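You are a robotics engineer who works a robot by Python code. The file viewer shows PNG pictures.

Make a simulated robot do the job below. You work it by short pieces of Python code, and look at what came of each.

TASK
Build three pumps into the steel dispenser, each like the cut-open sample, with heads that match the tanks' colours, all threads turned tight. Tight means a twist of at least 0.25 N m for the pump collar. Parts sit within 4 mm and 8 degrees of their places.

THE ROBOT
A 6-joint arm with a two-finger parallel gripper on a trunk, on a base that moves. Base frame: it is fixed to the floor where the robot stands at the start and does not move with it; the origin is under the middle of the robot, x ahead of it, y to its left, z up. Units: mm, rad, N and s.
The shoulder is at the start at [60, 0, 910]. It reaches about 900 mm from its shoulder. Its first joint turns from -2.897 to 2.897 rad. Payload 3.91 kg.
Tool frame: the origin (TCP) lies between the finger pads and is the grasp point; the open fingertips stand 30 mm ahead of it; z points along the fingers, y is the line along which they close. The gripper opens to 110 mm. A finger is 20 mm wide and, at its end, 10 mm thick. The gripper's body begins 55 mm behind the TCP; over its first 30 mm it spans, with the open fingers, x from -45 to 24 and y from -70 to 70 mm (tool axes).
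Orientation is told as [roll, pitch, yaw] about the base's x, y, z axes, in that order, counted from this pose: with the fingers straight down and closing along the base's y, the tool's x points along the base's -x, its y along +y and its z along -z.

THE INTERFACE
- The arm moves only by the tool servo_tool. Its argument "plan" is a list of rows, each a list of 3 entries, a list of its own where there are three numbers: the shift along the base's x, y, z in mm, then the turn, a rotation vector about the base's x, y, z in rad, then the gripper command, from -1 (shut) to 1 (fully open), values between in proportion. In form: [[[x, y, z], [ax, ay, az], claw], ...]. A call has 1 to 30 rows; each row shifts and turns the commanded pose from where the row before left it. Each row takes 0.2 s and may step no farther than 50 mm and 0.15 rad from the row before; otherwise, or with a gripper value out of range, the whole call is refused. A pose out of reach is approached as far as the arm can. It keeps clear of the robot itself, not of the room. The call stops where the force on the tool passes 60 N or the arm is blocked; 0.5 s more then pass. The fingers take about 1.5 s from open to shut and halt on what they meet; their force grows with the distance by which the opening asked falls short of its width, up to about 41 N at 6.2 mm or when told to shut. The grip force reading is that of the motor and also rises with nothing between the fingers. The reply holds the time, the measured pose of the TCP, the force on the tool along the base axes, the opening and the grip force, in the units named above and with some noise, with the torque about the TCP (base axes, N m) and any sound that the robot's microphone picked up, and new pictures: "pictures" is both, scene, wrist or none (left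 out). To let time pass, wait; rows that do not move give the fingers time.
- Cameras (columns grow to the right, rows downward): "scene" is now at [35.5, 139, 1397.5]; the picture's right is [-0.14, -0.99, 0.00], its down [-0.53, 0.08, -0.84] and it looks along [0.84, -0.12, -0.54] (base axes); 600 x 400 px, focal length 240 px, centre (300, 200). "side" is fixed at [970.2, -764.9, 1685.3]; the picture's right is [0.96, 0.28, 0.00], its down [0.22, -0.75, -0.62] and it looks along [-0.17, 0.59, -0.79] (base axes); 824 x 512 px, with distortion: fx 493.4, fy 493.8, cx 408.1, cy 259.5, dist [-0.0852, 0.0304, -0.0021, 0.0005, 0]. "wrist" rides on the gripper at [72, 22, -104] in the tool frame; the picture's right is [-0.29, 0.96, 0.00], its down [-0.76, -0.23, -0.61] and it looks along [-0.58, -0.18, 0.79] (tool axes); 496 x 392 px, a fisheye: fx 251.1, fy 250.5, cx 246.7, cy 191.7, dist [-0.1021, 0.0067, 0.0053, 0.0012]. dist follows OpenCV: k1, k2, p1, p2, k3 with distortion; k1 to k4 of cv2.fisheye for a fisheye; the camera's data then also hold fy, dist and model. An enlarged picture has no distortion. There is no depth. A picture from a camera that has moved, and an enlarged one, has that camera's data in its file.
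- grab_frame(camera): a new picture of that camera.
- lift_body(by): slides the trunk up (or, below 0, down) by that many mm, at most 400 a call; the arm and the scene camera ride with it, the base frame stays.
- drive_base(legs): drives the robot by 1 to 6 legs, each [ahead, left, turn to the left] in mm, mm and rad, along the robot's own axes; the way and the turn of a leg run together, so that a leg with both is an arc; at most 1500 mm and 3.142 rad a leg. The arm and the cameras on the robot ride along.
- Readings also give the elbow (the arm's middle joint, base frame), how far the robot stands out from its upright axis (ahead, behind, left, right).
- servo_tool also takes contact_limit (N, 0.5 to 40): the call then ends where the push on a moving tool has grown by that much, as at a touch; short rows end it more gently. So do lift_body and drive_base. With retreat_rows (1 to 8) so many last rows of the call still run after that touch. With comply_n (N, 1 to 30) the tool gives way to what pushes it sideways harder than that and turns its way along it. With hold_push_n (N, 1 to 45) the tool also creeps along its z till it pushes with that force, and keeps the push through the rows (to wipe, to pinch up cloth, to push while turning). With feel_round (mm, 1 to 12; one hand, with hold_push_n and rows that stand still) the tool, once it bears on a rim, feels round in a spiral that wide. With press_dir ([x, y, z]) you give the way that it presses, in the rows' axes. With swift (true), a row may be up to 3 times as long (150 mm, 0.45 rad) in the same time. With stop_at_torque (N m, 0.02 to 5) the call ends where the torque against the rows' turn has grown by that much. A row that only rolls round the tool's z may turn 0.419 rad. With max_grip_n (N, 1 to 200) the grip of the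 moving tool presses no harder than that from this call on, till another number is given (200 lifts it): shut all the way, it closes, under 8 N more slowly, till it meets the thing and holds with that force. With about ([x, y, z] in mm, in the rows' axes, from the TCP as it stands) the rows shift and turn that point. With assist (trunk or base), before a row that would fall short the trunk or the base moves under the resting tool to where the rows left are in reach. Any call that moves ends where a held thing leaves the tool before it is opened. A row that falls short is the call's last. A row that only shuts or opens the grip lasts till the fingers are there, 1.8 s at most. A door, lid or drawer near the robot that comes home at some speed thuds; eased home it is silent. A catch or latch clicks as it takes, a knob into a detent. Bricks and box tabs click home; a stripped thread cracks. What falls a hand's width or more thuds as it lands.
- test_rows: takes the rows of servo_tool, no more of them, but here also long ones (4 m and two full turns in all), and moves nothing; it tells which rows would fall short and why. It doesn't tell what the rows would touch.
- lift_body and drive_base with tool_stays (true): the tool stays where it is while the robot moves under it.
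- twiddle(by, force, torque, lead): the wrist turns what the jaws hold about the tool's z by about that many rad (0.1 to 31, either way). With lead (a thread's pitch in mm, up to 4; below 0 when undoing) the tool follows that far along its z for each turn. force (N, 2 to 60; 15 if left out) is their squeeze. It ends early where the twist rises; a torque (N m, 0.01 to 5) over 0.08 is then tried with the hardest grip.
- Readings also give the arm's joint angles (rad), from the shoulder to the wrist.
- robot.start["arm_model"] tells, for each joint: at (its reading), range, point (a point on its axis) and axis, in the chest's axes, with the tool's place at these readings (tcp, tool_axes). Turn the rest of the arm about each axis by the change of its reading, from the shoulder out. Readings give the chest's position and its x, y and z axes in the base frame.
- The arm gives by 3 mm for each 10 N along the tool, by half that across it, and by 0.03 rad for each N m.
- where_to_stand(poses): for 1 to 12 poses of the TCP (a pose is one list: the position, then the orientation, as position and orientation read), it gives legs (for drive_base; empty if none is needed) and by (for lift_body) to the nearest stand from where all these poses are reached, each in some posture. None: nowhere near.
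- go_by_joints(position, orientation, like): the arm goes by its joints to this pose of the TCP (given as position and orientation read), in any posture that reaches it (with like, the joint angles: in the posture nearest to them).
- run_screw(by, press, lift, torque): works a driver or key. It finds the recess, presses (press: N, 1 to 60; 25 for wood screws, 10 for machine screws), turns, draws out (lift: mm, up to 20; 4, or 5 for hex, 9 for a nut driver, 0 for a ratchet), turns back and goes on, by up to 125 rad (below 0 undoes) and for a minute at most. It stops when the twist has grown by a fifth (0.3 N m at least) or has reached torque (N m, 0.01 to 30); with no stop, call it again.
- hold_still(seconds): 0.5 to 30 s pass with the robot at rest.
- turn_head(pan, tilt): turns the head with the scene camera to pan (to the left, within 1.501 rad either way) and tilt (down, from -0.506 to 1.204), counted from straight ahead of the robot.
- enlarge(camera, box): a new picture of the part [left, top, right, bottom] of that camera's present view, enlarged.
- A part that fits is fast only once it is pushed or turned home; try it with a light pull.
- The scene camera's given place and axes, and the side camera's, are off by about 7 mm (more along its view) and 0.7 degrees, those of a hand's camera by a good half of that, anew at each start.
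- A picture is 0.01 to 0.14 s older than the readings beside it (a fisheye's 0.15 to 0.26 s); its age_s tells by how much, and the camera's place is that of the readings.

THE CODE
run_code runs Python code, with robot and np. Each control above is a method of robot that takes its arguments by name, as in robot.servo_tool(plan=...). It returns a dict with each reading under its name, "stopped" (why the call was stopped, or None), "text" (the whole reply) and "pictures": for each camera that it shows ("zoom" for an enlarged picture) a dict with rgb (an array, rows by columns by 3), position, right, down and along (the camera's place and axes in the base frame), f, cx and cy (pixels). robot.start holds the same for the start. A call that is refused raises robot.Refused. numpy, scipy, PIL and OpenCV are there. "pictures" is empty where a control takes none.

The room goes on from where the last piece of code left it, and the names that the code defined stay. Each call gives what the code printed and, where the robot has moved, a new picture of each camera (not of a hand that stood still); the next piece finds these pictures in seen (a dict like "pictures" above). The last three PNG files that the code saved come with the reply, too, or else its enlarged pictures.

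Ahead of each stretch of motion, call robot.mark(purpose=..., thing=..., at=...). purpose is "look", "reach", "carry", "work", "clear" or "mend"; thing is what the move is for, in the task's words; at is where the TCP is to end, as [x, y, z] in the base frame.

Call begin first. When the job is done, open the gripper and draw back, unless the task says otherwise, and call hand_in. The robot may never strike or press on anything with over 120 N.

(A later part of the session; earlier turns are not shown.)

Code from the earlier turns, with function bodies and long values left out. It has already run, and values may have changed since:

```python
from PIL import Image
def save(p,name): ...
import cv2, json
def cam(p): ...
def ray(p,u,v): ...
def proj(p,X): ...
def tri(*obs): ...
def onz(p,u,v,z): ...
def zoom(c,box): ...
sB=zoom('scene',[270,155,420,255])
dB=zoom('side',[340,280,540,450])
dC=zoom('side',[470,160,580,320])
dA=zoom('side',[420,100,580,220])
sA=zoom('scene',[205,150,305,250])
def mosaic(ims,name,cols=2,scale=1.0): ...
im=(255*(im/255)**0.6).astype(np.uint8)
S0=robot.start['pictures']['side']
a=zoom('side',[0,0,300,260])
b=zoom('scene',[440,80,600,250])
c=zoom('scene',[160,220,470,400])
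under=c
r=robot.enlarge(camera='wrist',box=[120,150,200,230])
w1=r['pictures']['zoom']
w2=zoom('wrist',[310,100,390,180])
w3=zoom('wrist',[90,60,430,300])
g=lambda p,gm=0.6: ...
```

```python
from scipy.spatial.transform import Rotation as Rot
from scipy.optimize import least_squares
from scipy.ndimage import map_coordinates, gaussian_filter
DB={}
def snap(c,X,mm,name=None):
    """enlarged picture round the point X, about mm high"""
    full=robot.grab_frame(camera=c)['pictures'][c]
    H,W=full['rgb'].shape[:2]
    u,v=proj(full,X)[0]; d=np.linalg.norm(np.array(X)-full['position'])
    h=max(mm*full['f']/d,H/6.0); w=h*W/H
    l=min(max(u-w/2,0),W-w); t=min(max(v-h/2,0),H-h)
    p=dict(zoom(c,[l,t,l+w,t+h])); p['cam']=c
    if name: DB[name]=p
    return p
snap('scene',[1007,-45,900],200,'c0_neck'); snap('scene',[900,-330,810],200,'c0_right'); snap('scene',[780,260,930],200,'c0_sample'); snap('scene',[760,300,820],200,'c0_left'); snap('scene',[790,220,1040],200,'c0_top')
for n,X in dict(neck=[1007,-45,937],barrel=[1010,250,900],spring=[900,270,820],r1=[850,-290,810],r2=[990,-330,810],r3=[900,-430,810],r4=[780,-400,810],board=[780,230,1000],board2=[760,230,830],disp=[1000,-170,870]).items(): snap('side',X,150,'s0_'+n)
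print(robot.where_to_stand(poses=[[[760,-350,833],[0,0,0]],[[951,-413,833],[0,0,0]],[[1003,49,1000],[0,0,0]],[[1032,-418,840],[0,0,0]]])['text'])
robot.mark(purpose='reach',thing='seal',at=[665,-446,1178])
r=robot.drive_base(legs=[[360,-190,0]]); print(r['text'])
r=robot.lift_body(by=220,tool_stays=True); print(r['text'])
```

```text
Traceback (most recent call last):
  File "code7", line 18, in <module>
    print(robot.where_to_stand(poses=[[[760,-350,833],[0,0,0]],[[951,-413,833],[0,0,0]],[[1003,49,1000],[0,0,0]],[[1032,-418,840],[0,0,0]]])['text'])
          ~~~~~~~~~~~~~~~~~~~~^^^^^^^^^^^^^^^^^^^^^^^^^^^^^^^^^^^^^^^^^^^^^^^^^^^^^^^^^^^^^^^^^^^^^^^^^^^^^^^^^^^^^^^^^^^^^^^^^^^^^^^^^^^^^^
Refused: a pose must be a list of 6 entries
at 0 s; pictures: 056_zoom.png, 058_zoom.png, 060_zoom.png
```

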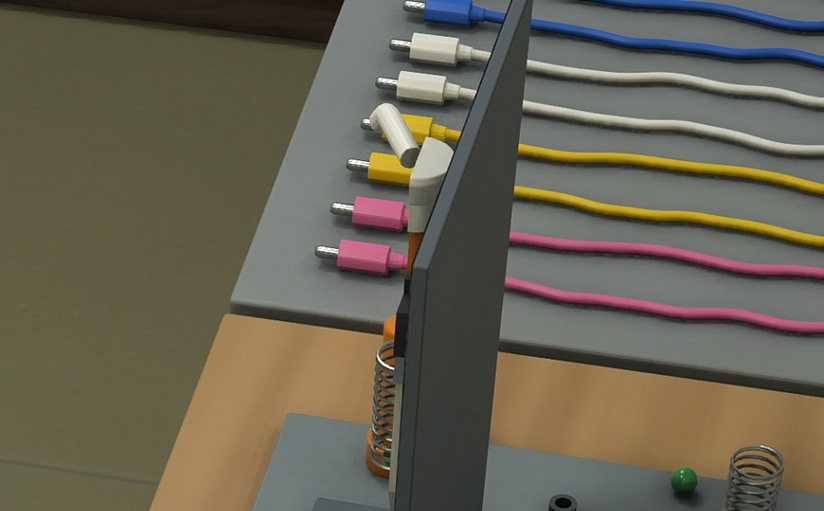

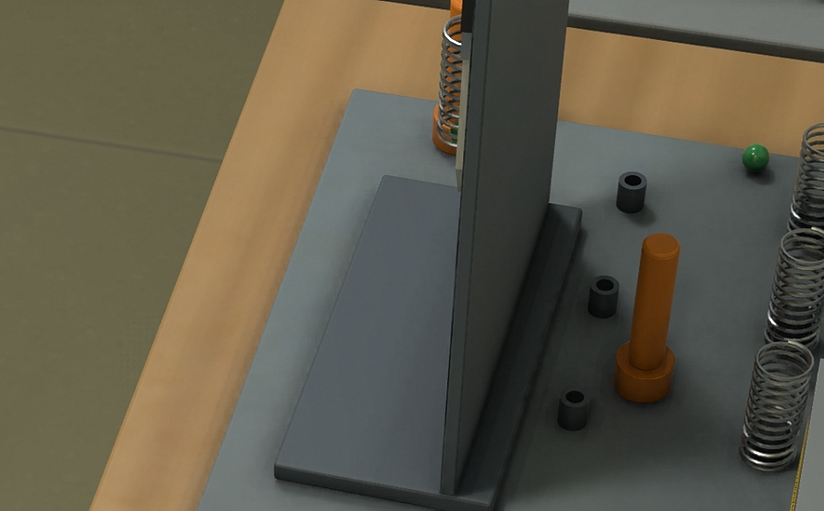

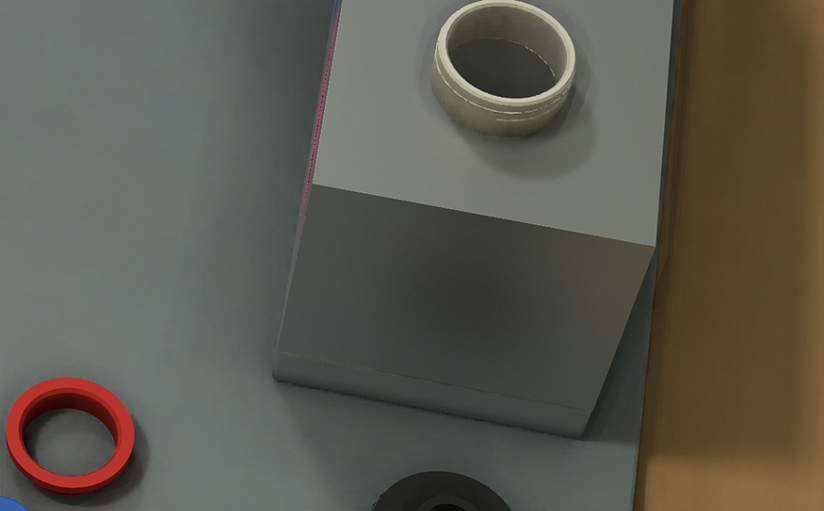

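```python
print(robot.where_to_stand(poses=[[760,-350,833,0,0,0],[951,-413,833,0,0,0],[1003,49,1000,0,0,0],[1032,-418,840,0,0,0]])['text'])
robot.mark(purpose='reach',thing='seal',at=[665,-446,1178])
r=robot.drive_base(legs=[[360,-190,0]]); print(r['text'])
r=robot.lift_body(by=220,tool_stays=True); print(r['text'])
```

```text
legs: [[375.0, -225.0, 0.0]]
by: 200.0
clock: 2.6
position: [664.9, -440.6, 1177.9]
orientation: [-0.002, 0.001, 0.007]
force: [-0.5, -0.2, 0.2]
wrist_torque: [-0.02, 0.02, 0.03]
opening: 109.9
grip_force: 0.2
joint angles: [0.808, 0.178, 0.0, 0.97, 0.0, 1.993, -0.808]
elbow: [440.5, -209.9, 1274.4]
trunk travel left (down, up): [-350.0, 240.0]
robot x, y, heading: [359.7, -187.0, 0.012]
stands out: [359.0, 296.0, 296.0, 326.0]
chest position: [359.7, -187.1, 908.9]
chest axes: [[1.0, 0.0064, 0.0], [-0.0064, 1.0, -0.0001], [0.0, 0.0001, 1.0]]
head pan, tilt: [-0.145, 0.565]
clock: 6.4
position: [664.0, -439.4, 1178.8]
orientation: [-0.002, 0.001, 0.007]
force: [0.6, -0.4, -0.1]
wrist_torque: [0.0, 0.0, 0.04]
opening: 109.9
grip_force: 0.1
joint angles: [0.81, 0.178, 0.0, 1.635, 0.0, 1.33, -0.808]
elbow: [444.3, -209.7, 1493.1]
trunk travel left (down, up): [-570.0, 20.0]
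robot x, y, heading: [359.6, -187.0, 0.012]
stands out: [359.0, 296.0, 296.0, 326.0]
chest position: [358.8, -188.0, 1128.6]
chest axes: [[1.0, 0.0064, -0.0002], [-0.0064, 1.0, 0.0], [0.0002, 0.0, 1.0]]
head pan, tilt: [-0.145, 0.565]
at 6 s; pictures: scene, wrist, side
```

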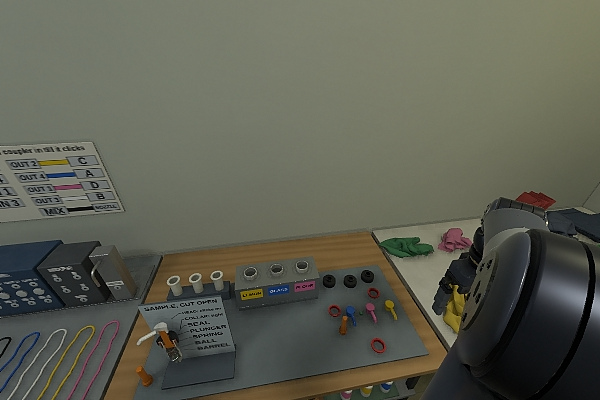

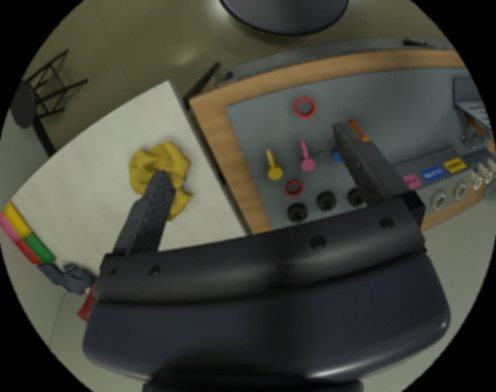

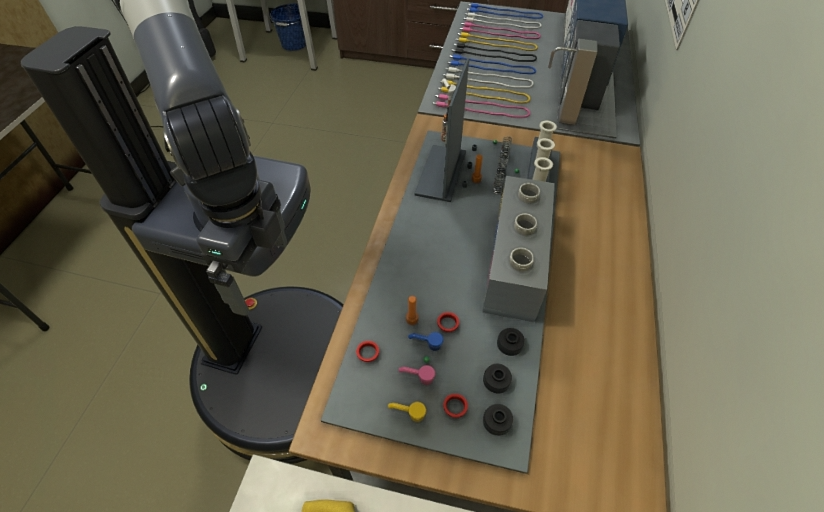

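```python
LOG=[]
def rec(r):
    LOG.append({k:v for k,v in r.items() if k not in('pictures','text')}); return r
rec(r); last=r
snap('scene',[1007,-45,900],200,'c1_neck'); snap('scene',[900,-330,810],200,'c1_right'); snap('scene',[1010,-330,810],150,'c1_collar');snap('scene',[800,-330,810],150,'c1_r2'); snap('scene',[780,260,930],200,'c1_sample'); snap('scene',[1010,250,920],150,'c1_barrel')
for n,X in dict(seal2=[760,-350,810],heads=[885,-400,820],collar=[1010,-380,820],neck=[1007,-45,937],barrel=[1010,250,920]).items(): snap('wrist',X,150,'w1_'+n)
mosaic([g(DB[k],0.8) for k in DB if k.startswith('c1_')],'a.png',cols=3)
mosaic([g(DB[k],0.8) for k in DB if k.startswith('w1_')],'b.png',cols=3)
print(cam(DB['w1_seal2']),cam(DB['c1_neck']))
```

```text
{'position': array([ 591.6, -420. , 1281.8]), 'right': array([0.2838, 0.9589, 0.0004]), 'down': array([ 0.7622, -0.2258,  0.6067]), 'along': array([ 0.5818, -0.1719, -0.7949]), 'f': 1042.9, 'cx': -43.4, 'cy': 676.5, 'age_s': 0.224, 'cam': 'wrist'} {'position': array([ 393.4,  -47.4, 1617. ]), 'right': array([-0.1375, -0.9905,  0.    ]), 'down': array([-0.5302,  0.0736, -0.8447]), 'along': array([ 0.8367, -0.1162, -0.5353]), 'f': 1435.4, 'cx': 437.3, 'cy': -250.7, 'age_s': 0.083, 'cam': 'scene'}
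at 6 s; pictures: a.png, b.png
```

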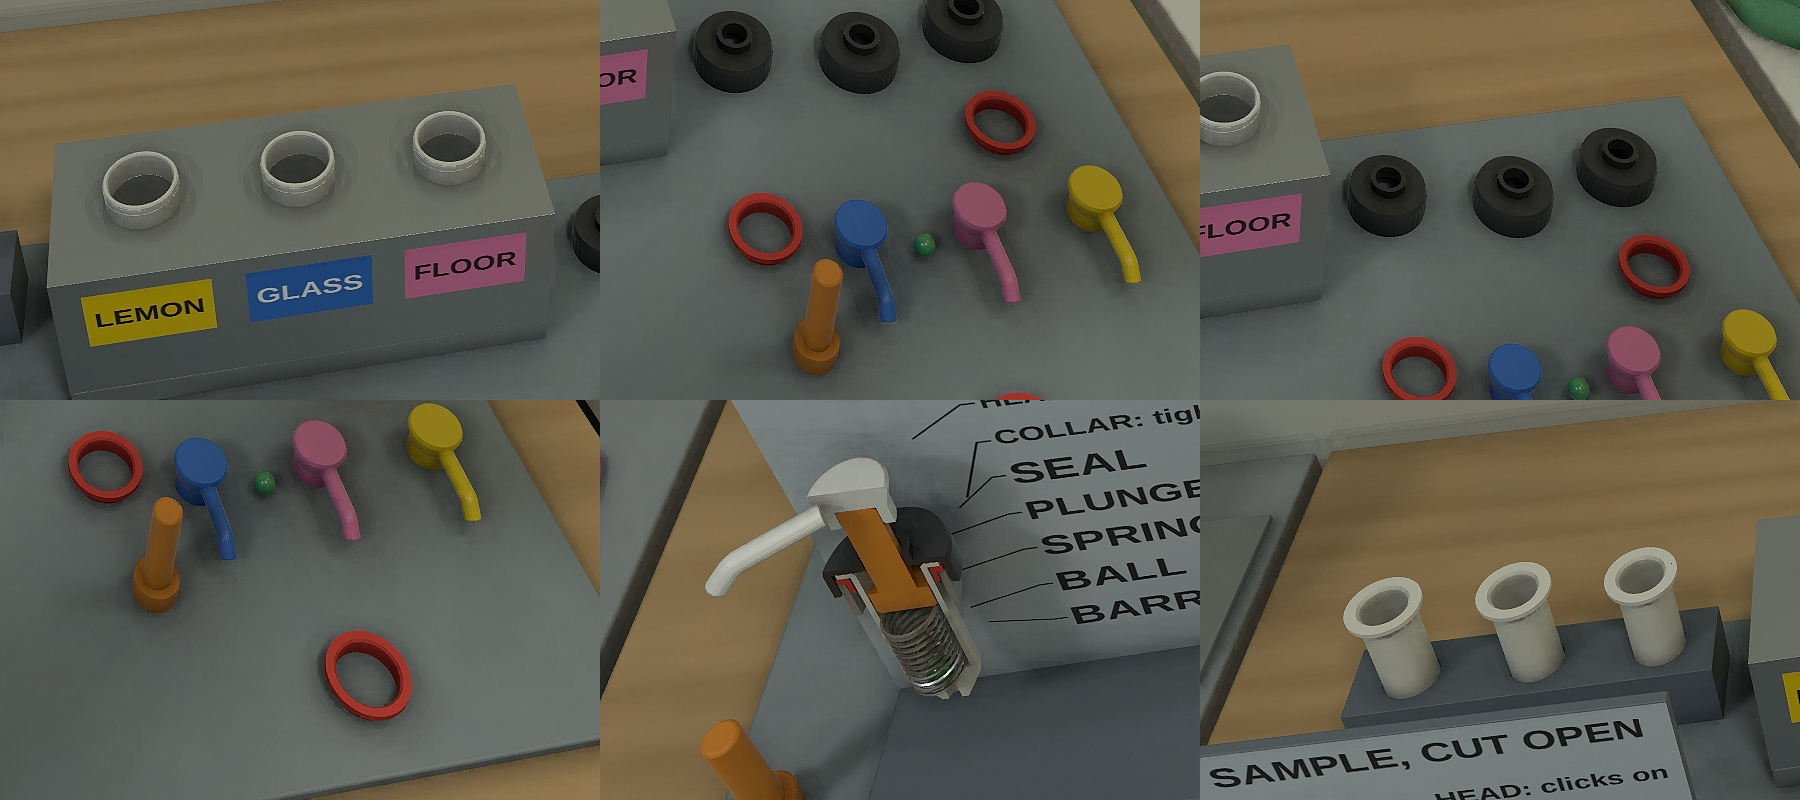

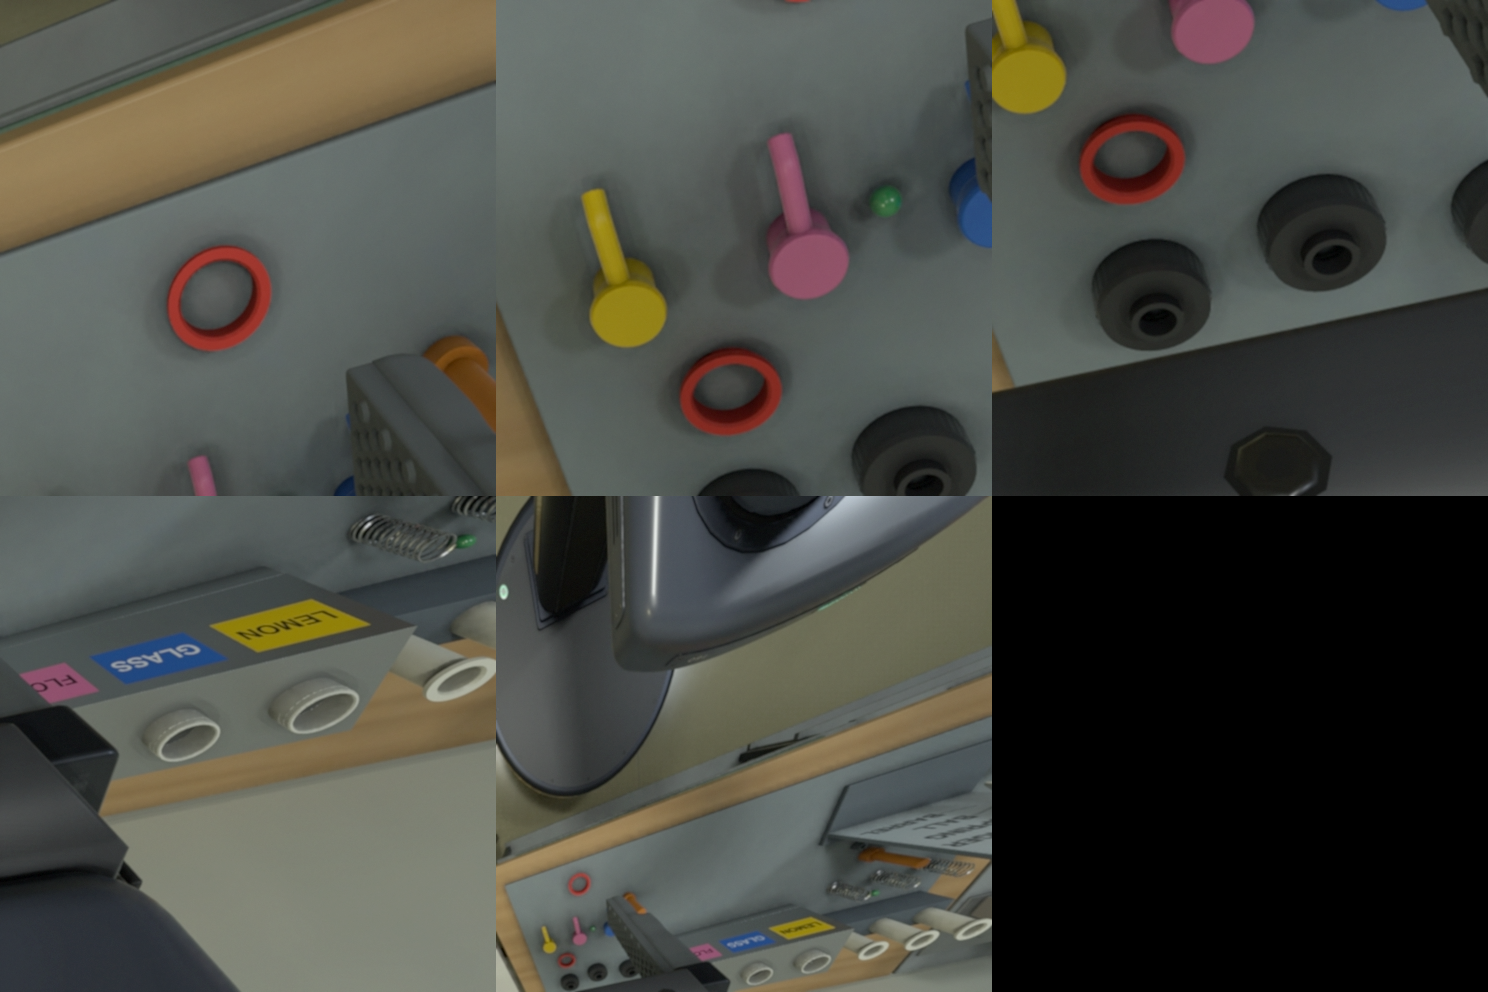

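```python
np.set_printoptions(precision=2,suppress=True,linewidth=170)
PAR={}
def addpar(n,v,s):
    v=np.atleast_1d(np.array(v,float)); PAR[n]=dict(v=v.copy(),m=v.copy(),s=np.ones(len(v))*np.array(s,float))
def V(n): return PAR[n]['v']
addpar('cam_scene',np.zeros(6),[7,7,10,12,12,12]); addpar('cam_side',np.zeros(6),[7,7,10,12,12,12]); addpar('cam_wrist',np.zeros(6),[4,4,5,7,7,7])   # mm, mrad
def posekey(p):
    k='pose_'+p['cam']+'_'+'_'.join('%.1f'%x for x in p['position'])
    if k not in PAR: addpar(k,np.zeros(6),[.15,.15,.15,.3,.3,.3] if p['cam']!='side' else [1e-3]*6)
    return k
def fix(p):
    R=np.stack([p['right'],p['down'],p['along']],1); U,_,Vt=np.linalg.svd(R); R=U@Vt
    c=V('cam_'+p['cam'])+V(posekey(p))
    o=p['position']+R@c[:3]; R=R@Rot.from_rotvec(c[3:]/1000).as_matrix()
    q={k:p[k] for k in ('f','cx','cy','fy','dist','model') if k in p}; q.update(position=o,right=R[:,0],down=R[:,1],along=R[:,2]); return q
def rays(q,pts):
    d=np.outer((pts[:,0]-q['cx'])/q['f'],q['right'])+np.outer((pts[:,1]-q['cy'])/q['f'],q['down'])+q['along']
    return d/np.linalg.norm(d,axis=1)[:,None]
# shapes: list of edges (radius param, dz param, arc)
for n,v,s in [('seal_R',23,2),('seal_t',-3,1),('seal_ri',17,2),('seal_c',-1,1),('neck_R',22.5,2),('neck_ri',20,2),('bar_R',22,2),('bar_t',-2.5,1),('bar_ri',13.5,2),('bar_c',-1,1),('ball_R',6.5,1),
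              ('head_R',15.5,2),('col_R',27,2),('col_h',-22,3),('col_Rb',27,2),('col_rh',7.5,1),('col_top',6,2),('zero',0,1e-4),('pl_R',13,1),('pl_h',-15,3),('spr_R',12.5,1)]: addpar(n,v,s)
SH=dict(seal=[('seal_R','zero','far'),('seal_R','seal_t','near'),('seal_ri','seal_c','near')],
        neck=[('neck_R','zero','far'),('neck_ri','zero','near')],
        bar=[('bar_R','zero','far'),('bar_ri','bar_c','near')],
        ball=[('ball_R','zero','sphere')],
        head=[('head_R','zero','far')],
        col=[('col_R','zero','far'),('col_Rb','col_h','near')])
PT={}
def addpart(n,t,X,s=20): PT[n]=t; addpar(n,X,s)
for n,t,X in [('seal1','seal',[897,-242,810.5]),('seal2','seal',[760,-350.4,810]),('seal3','seal',[951.4,-413,809.5]),('neckY','neck',[1002.6,49,938]),('neckB','neck',[1007.2,-44.9,937.4]),('neckP','neck',[1011.4,-138.6,937]),
   ('ballR','ball',[876.2,-335,804]),('ballL','ball',[892,359.4,809]),('headY','head',[888,-446,823]),('headP','head',[886,-371.8,823]),('headB','head',[883.8,-296.7,824]),
   ('col1','col',[1029,-254,821]),('col2','col',[1017,-338.8,820]),('col3','col',[1032.2,-418,820])]: addpart(n,t,X)
OBS={}   # (pic,part,edge) -> (pts,scale)
POBS=[]  # point observations (pic,part,u,v,sigma)
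def curve(q,part,e,n=48,C=None):
    rp,zp,arc=e; C=(V(part) if C is None else np.array(C))+[0,0,V(zp)[0]]; r=V(rp)[0]
    if arc=='sphere':
        d=C-q['position']; d/=np.linalg.norm(d); a=np.cross(d,[0,0,1.]); a/=np.linalg.norm(a); b=np.cross(d,a); th=np.linspace(0,2*np.pi,n,endpoint=False)
    else:
        d=(C-q['position'])*[1,1,0]; a=d/np.linalg.norm(d); b=np.cross([0,0,1.],a)
        th={'far':np.linspace(-1.5,1.5,n),'near':np.pi+np.linspace(-1.5,1.5,n),'all':np.linspace(0,2*np.pi,n,endpoint=False)}[arc]
    U=np.outer(np.cos(th),a)+np.outer(np.sin(th),b); T=-np.outer(np.sin(th),a)+np.outer(np.cos(th),b)
    P=proj(q,C+r*U); t=proj(q,C+r*U+0.01*T)-P; t/=np.linalg.norm(t,axis=1)[:,None]; N=np.stack([t[:,1],-t[:,0]],1)
    s=((proj(q,C+(r+0.01)*U)-P)*N).sum(1)/0.01; N*=np.sign(s)[:,None]
    return P,N,np.abs(s)
def prep(p):
    if 'img' not in p: p['img']=np.stack([gaussian_filter(255*(p['rgb'][...,k]/255.)**0.8,0.8) for k in range(3)],2)
    return p['img']
def edges(p,P,N,w):
    im=prep(p); s=np.arange(-w-1,w+1.01,0.25); Q=P[:,None,:]+N[:,None,:]*s[None,:,None]
    T=np.stack([-N[:,1],N[:,0]],1)
    pr=0
    for k in (-1,0,1):
        Z=Q+k*T[:,None,:]-0.5
        pr=pr+np.stack([map_coordinates(im[...,c],[Z[...,1],Z[...,0]],order=1,mode='nearest') for c in range(3)],2)/3
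    G=np.linalg.norm(pr[:,4:]-pr[:,:-4],axis=2); ss=s[2:-2]
    k=np.argmax(G*np.exp(-0.5*(ss/w)**2),1); out=[];ok=[]
    for i,j in enumerate(k):
        while 0<j<len(ss)-1 and max(G[i,j-1],G[i,j+1])>G[i,j]: j+=1 if G[i,j+1]>G[i,j-1] else -1
        good=0<j<len(ss)-1 and G[i,j]>3.5 and 3<P[i,0]<im.shape[1]-3 and 3<P[i,1]<im.shape[0]-3
        o=ss[j]
        if good: den=G[i,j-1]-2*G[i,j]+G[i,j+1]; o+=0.25*0.5*(G[i,j-1]-G[i,j+1])/den if den<0 else 0
        out.append(P[i]+N[i]*o); ok.append(good)
    return np.array(out),np.array(ok)
def search(pic,part,w=25,C=None):
    """best image shift of the part's predicted edges"""
    p=DB[pic]; q=fix(p); im=prep(p)
    cs=[curve(q,part,e,24,C) for e in SH[PT[part]]]; P=np.vstack([c[0] for c in cs]); N=np.vstack([c[1] for c in cs])
    gy,gx=np.gradient(im,axis=(0,1)); d=np.arange(-w,w+1); H,W=im.shape[:2]; S=np.zeros((len(d),len(d)))
    for a,n in zip(P,N):
        x=np.clip(int(a[0])+d,0,W-1); y=np.clip(int(a[1])+d,0,H-1); ix=np.ix_(y,x)
        S+=np.sqrt(np.linalg.norm(gx[ix]*n[0]+gy[ix]*n[1],axis=2))
    S=gaussian_filter(S,1); j,i=np.unravel_index(np.argmax(S),S.shape); return np.array([d[i],d[j]],float)
def observe(pic,part,w=3,find=0,only=None):
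    p=DB[pic]; q=fix(p); sh=search(pic,part,find) if find else np.zeros(2)
    for k,e in enumerate(SH[PT[part]]):
        if only is not None and k not in only: continue
        P,N,s=curve(q,part,e); E,ok=edges(p,P+sh,N,w)
        if ok.sum()>8: OBS[(pic,part,k)]=(E[ok],s[ok])
        else: OBS.pop((pic,part,k),None)
    return sh
def res_edge(key):
    pic,part,k=key; pts,s=OBS[key]; q=fix(DB[pic]); rp,zp,arc=SH[PT[part]][k]; C=V(part)+[0,0,V(zp)[0]]; d=rays(q,pts); o=q['position']
    if arc=='sphere': return (np.linalg.norm(np.cross(C-o,d),axis=1)-V(rp)[0])*s
    X=o+d*((C[2]-o[2])/d[:,2])[:,None]; return (np.linalg.norm((X-C)[:,:2],axis=1)-V(rp)[0])*s
EXTRA=[]  # (function, parameter names)
def solve(free=None,it=8,c=0.7,pics=None):
    bl=[]
    for key in OBS:
        pic,part,k=key
        if pics is not None and pic not in pics: continue
        rp,zp,_=SH[PT[part]][k]; bl.append((lambda key=key:res_edge(key),['cam_'+DB[pic]['cam'],posekey(DB[pic]),part,rp,zp],c,1/1.2))
    for pic,part,u,v,sg in POBS:
        if pics is not None and pic not in pics: continue
        bl.append((lambda a=(pic,part,u,v):proj(fix(DB[a[0]]),V(a[1]))[0]-a[2:],['cam_'+DB[pic]['cam'],posekey(DB[pic]),part],3*sg,1/sg))
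    for f,ns in EXTRA: bl.append((f,ns,1e3,1))
    names=[n for n in PAR if (free is None or n in free)]; idx={};o=0
    for n in names: idx[n]=np.arange(o,o+len(V(n))); o+=len(V(n))
    bl=[b for b in bl if any(n in idx for n in b[1])]
    for t in range(it):
        A=np.zeros((o,o));b=np.zeros(o)
        for n in names: A[idx[n],idx[n]]+=1/PAR[n]['s']**2; b[idx[n]]-=(V(n)-PAR[n]['m'])/PAR[n]['s']**2
        for f,ns,cc,wt in bl:
            ns=[n for n in dict.fromkeys(ns) if n in idx]; r0=f(); J=[]
            for n in ns:
                for j in range(len(V(n))): V(n)[j]+=1e-3; J.append((f()-r0)/1e-3); V(n)[j]-=1e-3
            J=np.array(J).T; cc=cc*(1+20*0.3**t*(it>4)); w=wt**2/(1+(r0/cc)**2); ii=np.concatenate([idx[n] for n in ns])
            A[np.ix_(ii,ii)]+=J.T@(J*w[:,None]); b[ii]-=J.T@(w*r0)
        dx=np.linalg.solve(A,b)
        for n in names: V(n)[:]+=dx[idx[n]]
    sd=np.sqrt(np.diag(np.linalg.inv(A)))
    for n in names: PAR[n]['sd']=sd[idx[n]]
def visible(pic,part,m=10):
    q=fix(DB[pic]); H,W=DB[pic]['rgb'].shape[:2]; u,v=proj(q,V(part))[0]; return m<u<W-m and m<v<H-m
def draw(pic,parts=None,gm=0.8,sc=1,obs=True):
    p=DB[pic]; q=fix(p); im=cv2.resize(np.ascontiguousarray(g(p,gm)),None,fx=sc,fy=sc,interpolation=cv2.INTER_CUBIC)
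    for part in (parts or [k for k in PT if PT[k] in SH and visible(pic,k)]):
        for k,e in enumerate(SH[PT[part]]):
            for a in curve(q,part,e,24)[0]: cv2.circle(im,(int(a[0]*sc),int(a[1]*sc)),1,(0,255,255),-1)
            if obs and (pic,part,k) in OBS:
                for a in OBS[(pic,part,k)][0]: im[int(np.clip(a[1]*sc,0,im.shape[0]-1)),int(np.clip(a[0]*sc,0,im.shape[1]-1))]=(0,255,0)
    return im
def report(names=None):
    for n in (names or [n for n in PAR if not n.startswith('pose')]): print(n,V(n),'+-',PAR[n].get('sd'))
# seed with hand-read centres
DB['sB']=dict(sB,cam='scene');DB['dB']=dict(dB,cam='side');DB['dC']=dict(dC,cam='side');DB['sA']=dict(sA,cam='scene');DB['dA']=dict(dA,cam='side')
seed=[('sB','ballR',437,201),('dB','ballR',371,235),('sB','seal1',351,193),('dB','seal1',434,121),('sB','seal2',500,257),('dB','seal2',197,208),('sB','seal3',474,158),('dB','seal3',457,371),
('sB','neckY',79,66),('dC','neckY',425,98),('sB','neckB',162,60),('dC','neckB',413,198),('sB','neckP',243,54),('dC','neckP',400,308),('sA','ballL',157,262),('dA','ballL',388,183),
('c1_neck','neckY',141,179),('c1_neck','neckB',297,157),('c1_neck','neckP',449,136),('c1_right','seal1',165,226),('c1_right','seal3',401,120),('c1_right','ballR',324,244),('c1_r2','seal2',369,273),
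('w1_seal2','seal2',220,299),('w1_heads','seal3',235,394),('w1_heads','ballR',390,201),('w1_neck','neckB',189,244),('w1_neck','neckY',323,212),
('sB','headY',529,173),('dB','headY',344,386),('sB','headP',467,179),('dB','headP',371,276),('sB','headB',404,185),('dB','headB',397,174),('c1_right','headB',261,223),('c1_right','headP',379,206),('c1_right','headY',496,189)]
POBS[:]=[s+(1.5,) for s in seed]
solve(); report([n for n in PAR if n.startswith('cam') or n in PT])
print([np.round(proj(fix(DB[a[0]]),V(a[1]))[0]-a[2:4],1).tolist() for a in POBS])
```

```text
cam_scene [ 1.94  0.82 -2.58  6.66 -9.34 -7.15] +- [4.65 4.83 3.89 4.53 4.89 3.09]
cam_side [-0.37 -0.64 -3.48 -3.07 -1.7   5.52] +- [5.62 4.9  4.19 4.98 5.83 5.66]
cam_wrist [-0.22 -1.51  1.42  3.88 -3.71  7.39] +- [3.11 3.36 3.66 5.72 5.24 3.44]
seal1 [ 900.06 -240.99  813.53] +- [3.66 3.79 4.06]
seal2 [ 763.12 -350.72  814.51] +- [3.64 3.54 3.98]
seal3 [ 954.65 -412.25  812.97] +- [3.72 3.77 4.2 ]
neckY [1005.39   52.83  938.7 ] +- [3.71 3.84 4.08]
neckB [1010.54  -41.7   938.84] +- [3.59 3.77 3.97]
neckP [1015.04 -136.21  939.42] +- [3.51 3.72 3.93]
ballR [ 879.81 -334.76  808.45] +- [3.66 3.7  4.06]
ballL [894.16 364.83 806.64] +- [4.77 4.27 4.95]
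headY [ 891.05 -445.33  826.57] +- [3.68 3.7  4.19]
headP [ 888.92 -370.5   826.04] +- [3.64 3.7  4.09]
headB [ 886.63 -295.54  826.79] +- [3.63 3.72 4.02]
col1 [1029. -254.  821.] +- [20. 20. 20.]
col2 [1017.  -338.8  820. ] +- [20. 20. 20.]
col3 [1032.2 -418.   820. ] +- [20. 20. 20.]
[[0.1, -0.7], [0.4, 0.2], [-0.0, -0.3], [-0.2, 0.2], [0.1, -0.6], [-0.2, 0.3], [0.1, 0.4], [-0.6, 0.5], [0.3, 0.0], [-0.4, 0.1], [0.3, -0.7], [0.6, -0.4], [0.2, -1.4], [0.3, 0.2], [-0.1, -0.1], [-0.1, 0.1], [-0.6, 0.4], [0.1, 0.6], [-0.1, 0.8], [-0.2, 0.1], [-0.2, -0.0], [0.1, -0.1], [-0.5, -0.1], [-0.2, -0.3], [0.4, 0.4], [0.0, -0.5], [-0.3, -0.3], [-0.2, 1.2], [-0.1, 1.5], [-0.2, -0.3], [-0.1, 1.5], [0.7, -0.7], [-0.2, 0.6], [-0.2, -0.1], [0.1, -0.4], [0.9, -0.3], [0.2, -0.8]]
at 6 s; pictures: none, as the robot has not moved
```

```python
for n in('col1','col2','col3'): V(n)[:]+=[3.5,1,2]; PAR[n]['m']=V(n).copy()
for n,u,v in [('bar3',184,206),('bar2',314,189),('bar1',441,174)]: pass
X3=tri((fix(DB['c1_barrel']),184,206),(fix(DB['dA']),612,112)); X2=tri((fix(DB['c1_barrel']),314,189),(fix(DB['dA']),603,189)); X1=tri((fix(DB['c1_barrel']),441,174),(fix(DB['dA']),592,271)); print(X1,X2,X3)
addpart('bar1','bar',X1[0]);addpart('bar2','bar',X2[0]);addpart('bar3','bar',X3[0])
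USE={'c0_neck':['neckY','neckB','neckP'],'c0_right':['seal1','seal2','seal3','ballR','headP','headY','col1','col2','col3'],'c0_left':['ballL'],
 's0_neck':['neckY','neckB','neckP'],'s0_barrel':['bar1','bar2','bar3','neckY','ballL'],'s0_spring':['ballL'],'s0_r1':['seal1','ballR','headB','headP','seal2'],'s0_r2':['col1','col2','col3','seal3'],'s0_r3':['seal3','headY','headP','col3'],'s0_r4':['seal2'],'s0_disp':['neckP','seal1'],
 'c1_neck':['neckY','neckB','neckP'],'c1_right':['seal1','seal3','ballR','headB','headP','headY'],'c1_collar':['col1','col2','col3'],'c1_r2':['seal2'],'c1_barrel':['bar1','bar2','bar3'],
 'w1_seal2':['seal2'],'w1_heads':['seal3','ballR','headP','headY'],'w1_collar':['col2','col3'],'w1_neck':['neckY','neckB']}
def reobserve(w,find=0,pics=None):
    for pic in (pics or USE):
        for part in USE[pic]:
            if visible(pic,part,20): observe(pic,part,w,find)
reobserve(3,5); solve(it=6); POBS[:]=[]; reobserve(2); solve(it=5); reobserve(1.5); solve(it=4); report()
mosaic([draw(k,USE[k]) for k in ['s0_neck','s0_barrel','s0_r1','s0_r2']],'a.png')
mosaic([draw(k,USE[k]) for k in ['c1_neck','c1_right','c1_collar','c1_barrel','w1_heads','w1_neck']],'b.png',cols=3)
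```

```text
(array([1026.8 ,  178.22,  916.31]), [0.4, 0.4]) (array([1024.95,  253.  ,  915.83]), [0.3, 0.3]) (array([1022.08,  327.77,  915.5 ]), [0.5, 0.5])
cam_scene [ 1.78 -1.48 -2.94  6.59 -8.35 -7.86] +- [2.87 2.8  3.07 0.97 1.82 1.09]
cam_side [ 1.43  1.65 -3.5  -1.49 -2.9   4.85] +- [2.97 2.95 2.9  1.45 1.32 1.71]
cam_wrist [ 0.46 -3.78  1.1  -3.38 -5.6   3.4 ] +- [2.67 2.72 3.02 1.34 2.   1.13]
seal_R [22.2] +- [0.04]
seal_t [-4.02] +- [0.14]
seal_ri [16.83] +- [0.05]
seal_c [-1.24] +- [0.13]
neck_R [22.09] +- [0.06]
neck_ri [19.75] +- [0.06]
bar_R [21.48] +- [0.09]
bar_t [-2.5] +- [1.]
bar_ri [14.64] +- [0.11]
bar_c [-0.14] +- [0.18]
ball_R [6.17] +- [0.04]
head_R [15.09] +- [0.06]
col_R [25.44] +- [0.08]
col_h [-20.58] +- [0.16]
col_Rb [26.48] +- [0.07]
col_rh [7.5] +- [1.]
col_top [6.] +- [2.]
zero [0.] +- [0.]
pl_R [13.] +- [1.]
pl_h [-15.] +- [3.]
spr_R [12.5] +- [1.]
seal1 [ 901.25 -242.75  814.92] +- [2.82 2.79 2.92]
seal2 [ 764.35 -352.3   815.32] +- [2.83 2.75 2.91]
seal3 [ 955.78 -413.32  815.12] +- [2.85 2.81 2.92]
neckY [1006.57   51.97  940.07] +- [2.84 2.79 3.  ]
neckB [1011.4   -42.8   940.24] +- [2.82 2.78 2.97]
neckP [1016.19 -137.56  940.34] +- [2.81 2.78 2.94]
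ballR [ 880.41 -336.14  809.45] +- [2.83 2.79 2.91]
ballL [894.32 362.87 808.43] +- [2.95 2.83 3.14]
headY [ 892.06 -446.61  829.06] +- [2.85 2.79 2.91]
headP [ 889.69 -371.77  828.96] +- [2.84 2.78 2.91]
headB [ 887.45 -296.77  828.79] +- [2.83 2.78 2.92]
col1 [1032.61 -253.15  823.56] +- [2.83 2.84 2.94]
col2 [1020.94 -338.82  823.68] +- [2.84 2.83 2.93]
col3 [1036.36 -418.44  823.74] +- [2.87 2.85 2.93]
bar1 [1027.67  177.4   917.16] +- [2.87 2.82 3.07]
bar2 [1025.35  252.29  917.01] +- [2.9  2.83 3.11]
bar3 [1023.03  327.24  916.84] +- [2.93 2.85 3.16]
at 6 s; pictures: a.png, b.png
```

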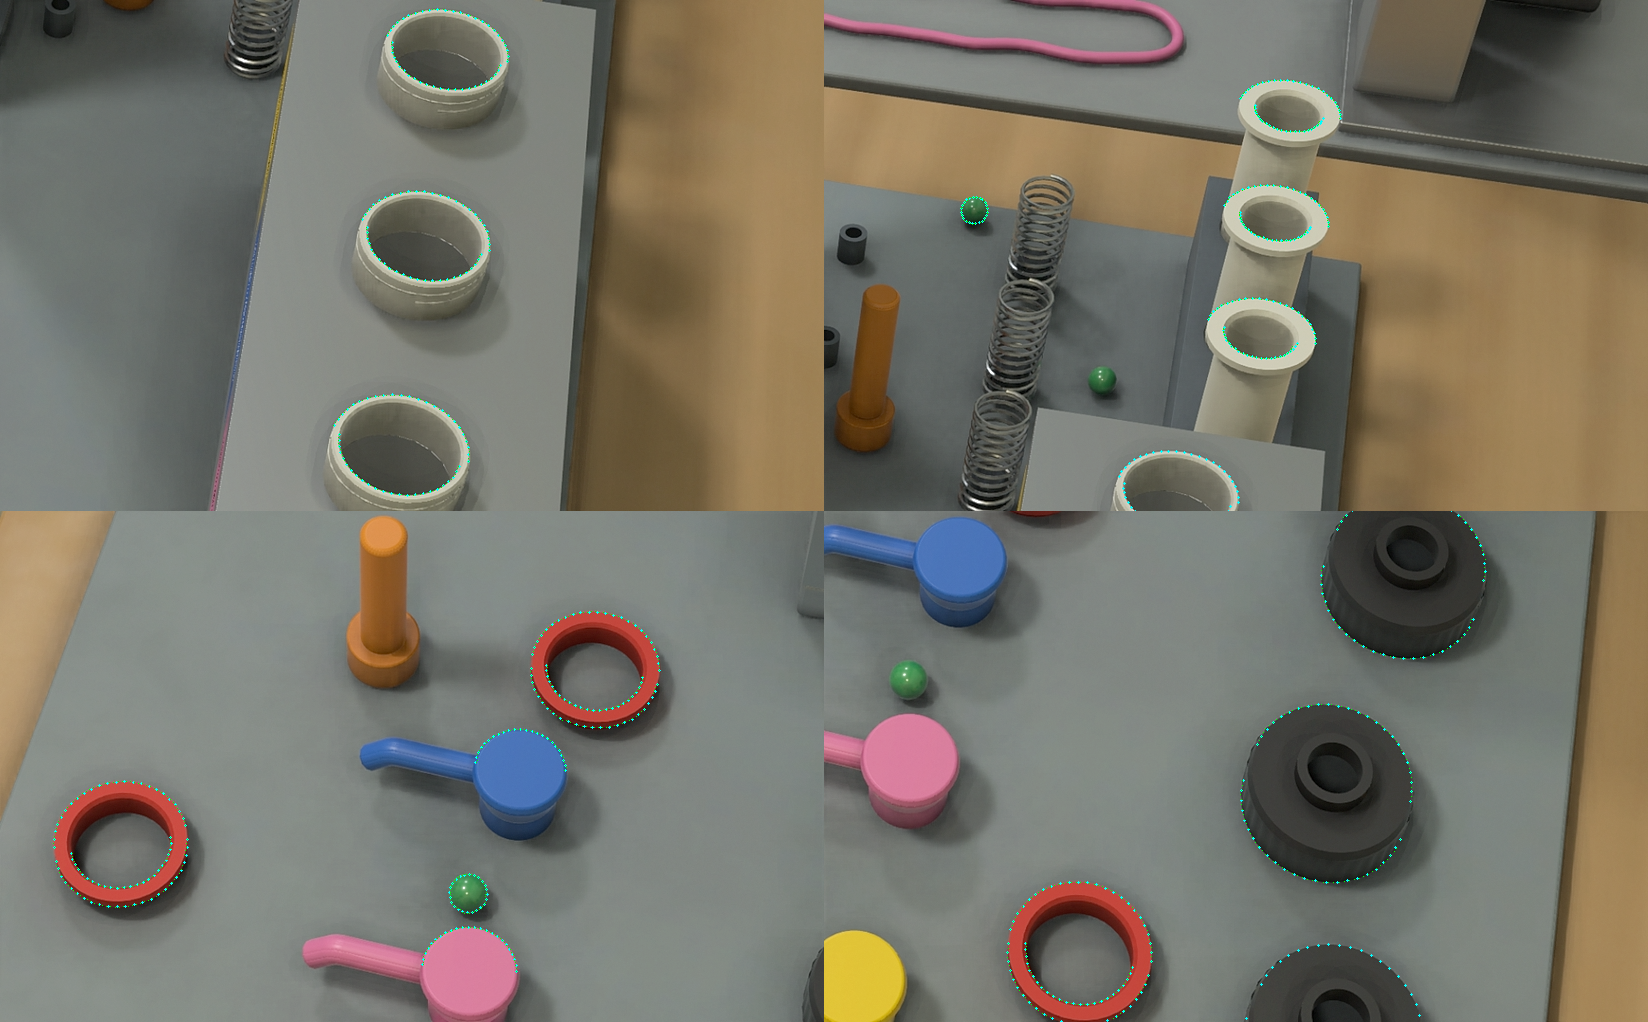

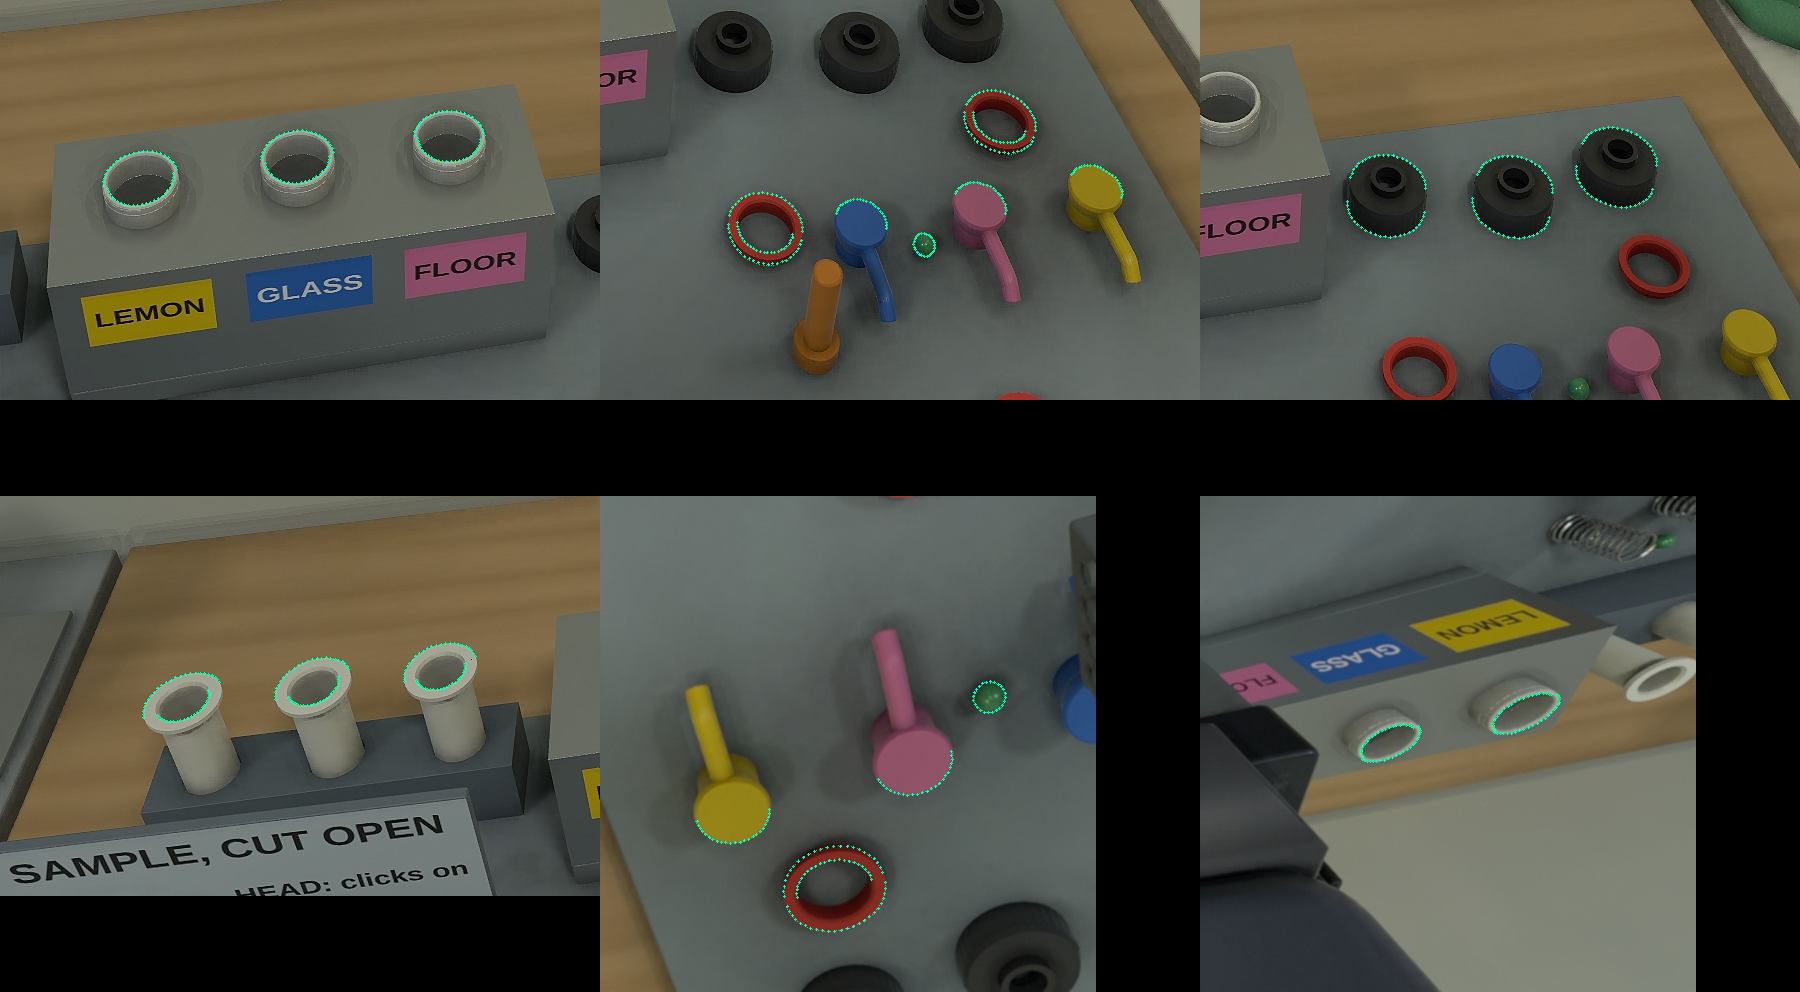

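```python
s_,c_=0.6075,0.7944
_r=np.array([-22,72,0.])/np.hypot(22,72); _a=np.array([-_r[1]*s_,_r[0]*s_,c_]); _a/=np.linalg.norm(_a)
MR=np.stack([_r,np.cross(_a,_r),_a],1); MP=np.array([72,22,-104.])
R0=np.diag([-1.,1,-1])
def toolpose(p=None):
    if p is None: p=robot.grab_frame(camera='wrist')['pictures']['wrist']
    R=np.stack([p['right'],p['down'],p['along']],1); U,_,Vt=np.linalg.svd(R); R=U@Vt@MR.T
    return p['position']-R@MP,R
def rpy(R): return Rot.from_matrix(R@R0.T).as_euler('xyz')
def ori(roll=0,pitch=0,yaw=0): return Rot.from_euler('xyz',[roll,pitch,yaw]).as_matrix()@R0
P,R=toolpose(); print(P,rpy(R)*1000)
snap('wrist',P+R@[0,-55,25],10,'w1_fL'); snap('wrist',P+R@[0,55,25],10,'w1_fR'); snap('side',P+R@[0,0,10],60,'s1_f'); snap('scene',P+R@[0,0,10],60,'c1_f')
def mark_pts(pic,Xs,sc=2,gm=0.55):
    im=cv2.resize(g(DB[pic],gm),None,fx=sc,fy=sc,interpolation=cv2.INTER_CUBIC)
    for a in proj(fix(DB[pic]),Xs): cv2.circle(im,(int(a[0]*sc),int(a[1]*sc)),3,(255,0,0),-1)
    return im
tips=[P+R@[x,y,30] for x in(-10,10) for y in(-55,55,-65,65)]
mosaic([mark_pts('w1_fL',tips),mark_pts('w1_fR',tips)],'a.png'); mosaic([mark_pts('s1_f',tips)],'b.png',cols=1); mosaic([mark_pts('c1_f',tips)],'c.png',cols=1)
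print([ (n,V(n)) for n in PAR if n.startswith('pose')])
```

```text
[ 663.71 -441.3  1177.73] [0.64 0.82 8.8 ]
[('pose_scene_35.5_139.0_1397.5', array([ 0.01, -0.01, -0.  ,  0.12,  0.01, -0.07])), ('pose_side_970.2_-764.9_1685.3', array([ 0.,  0., -0., -0., -0.,  0.])), ('pose_scene_393.4_-47.4_1617.0', array([-0.  ,  0.01,  0.  , -0.12, -0.01,  0.06])), ('pose_wrist_591.6_-420.0_1281.8', array([ 0.  , -0.01,  0.  , -0.01, -0.01,  0.01]))]
at 6 s; pictures: a.png, b.png, c.png
```

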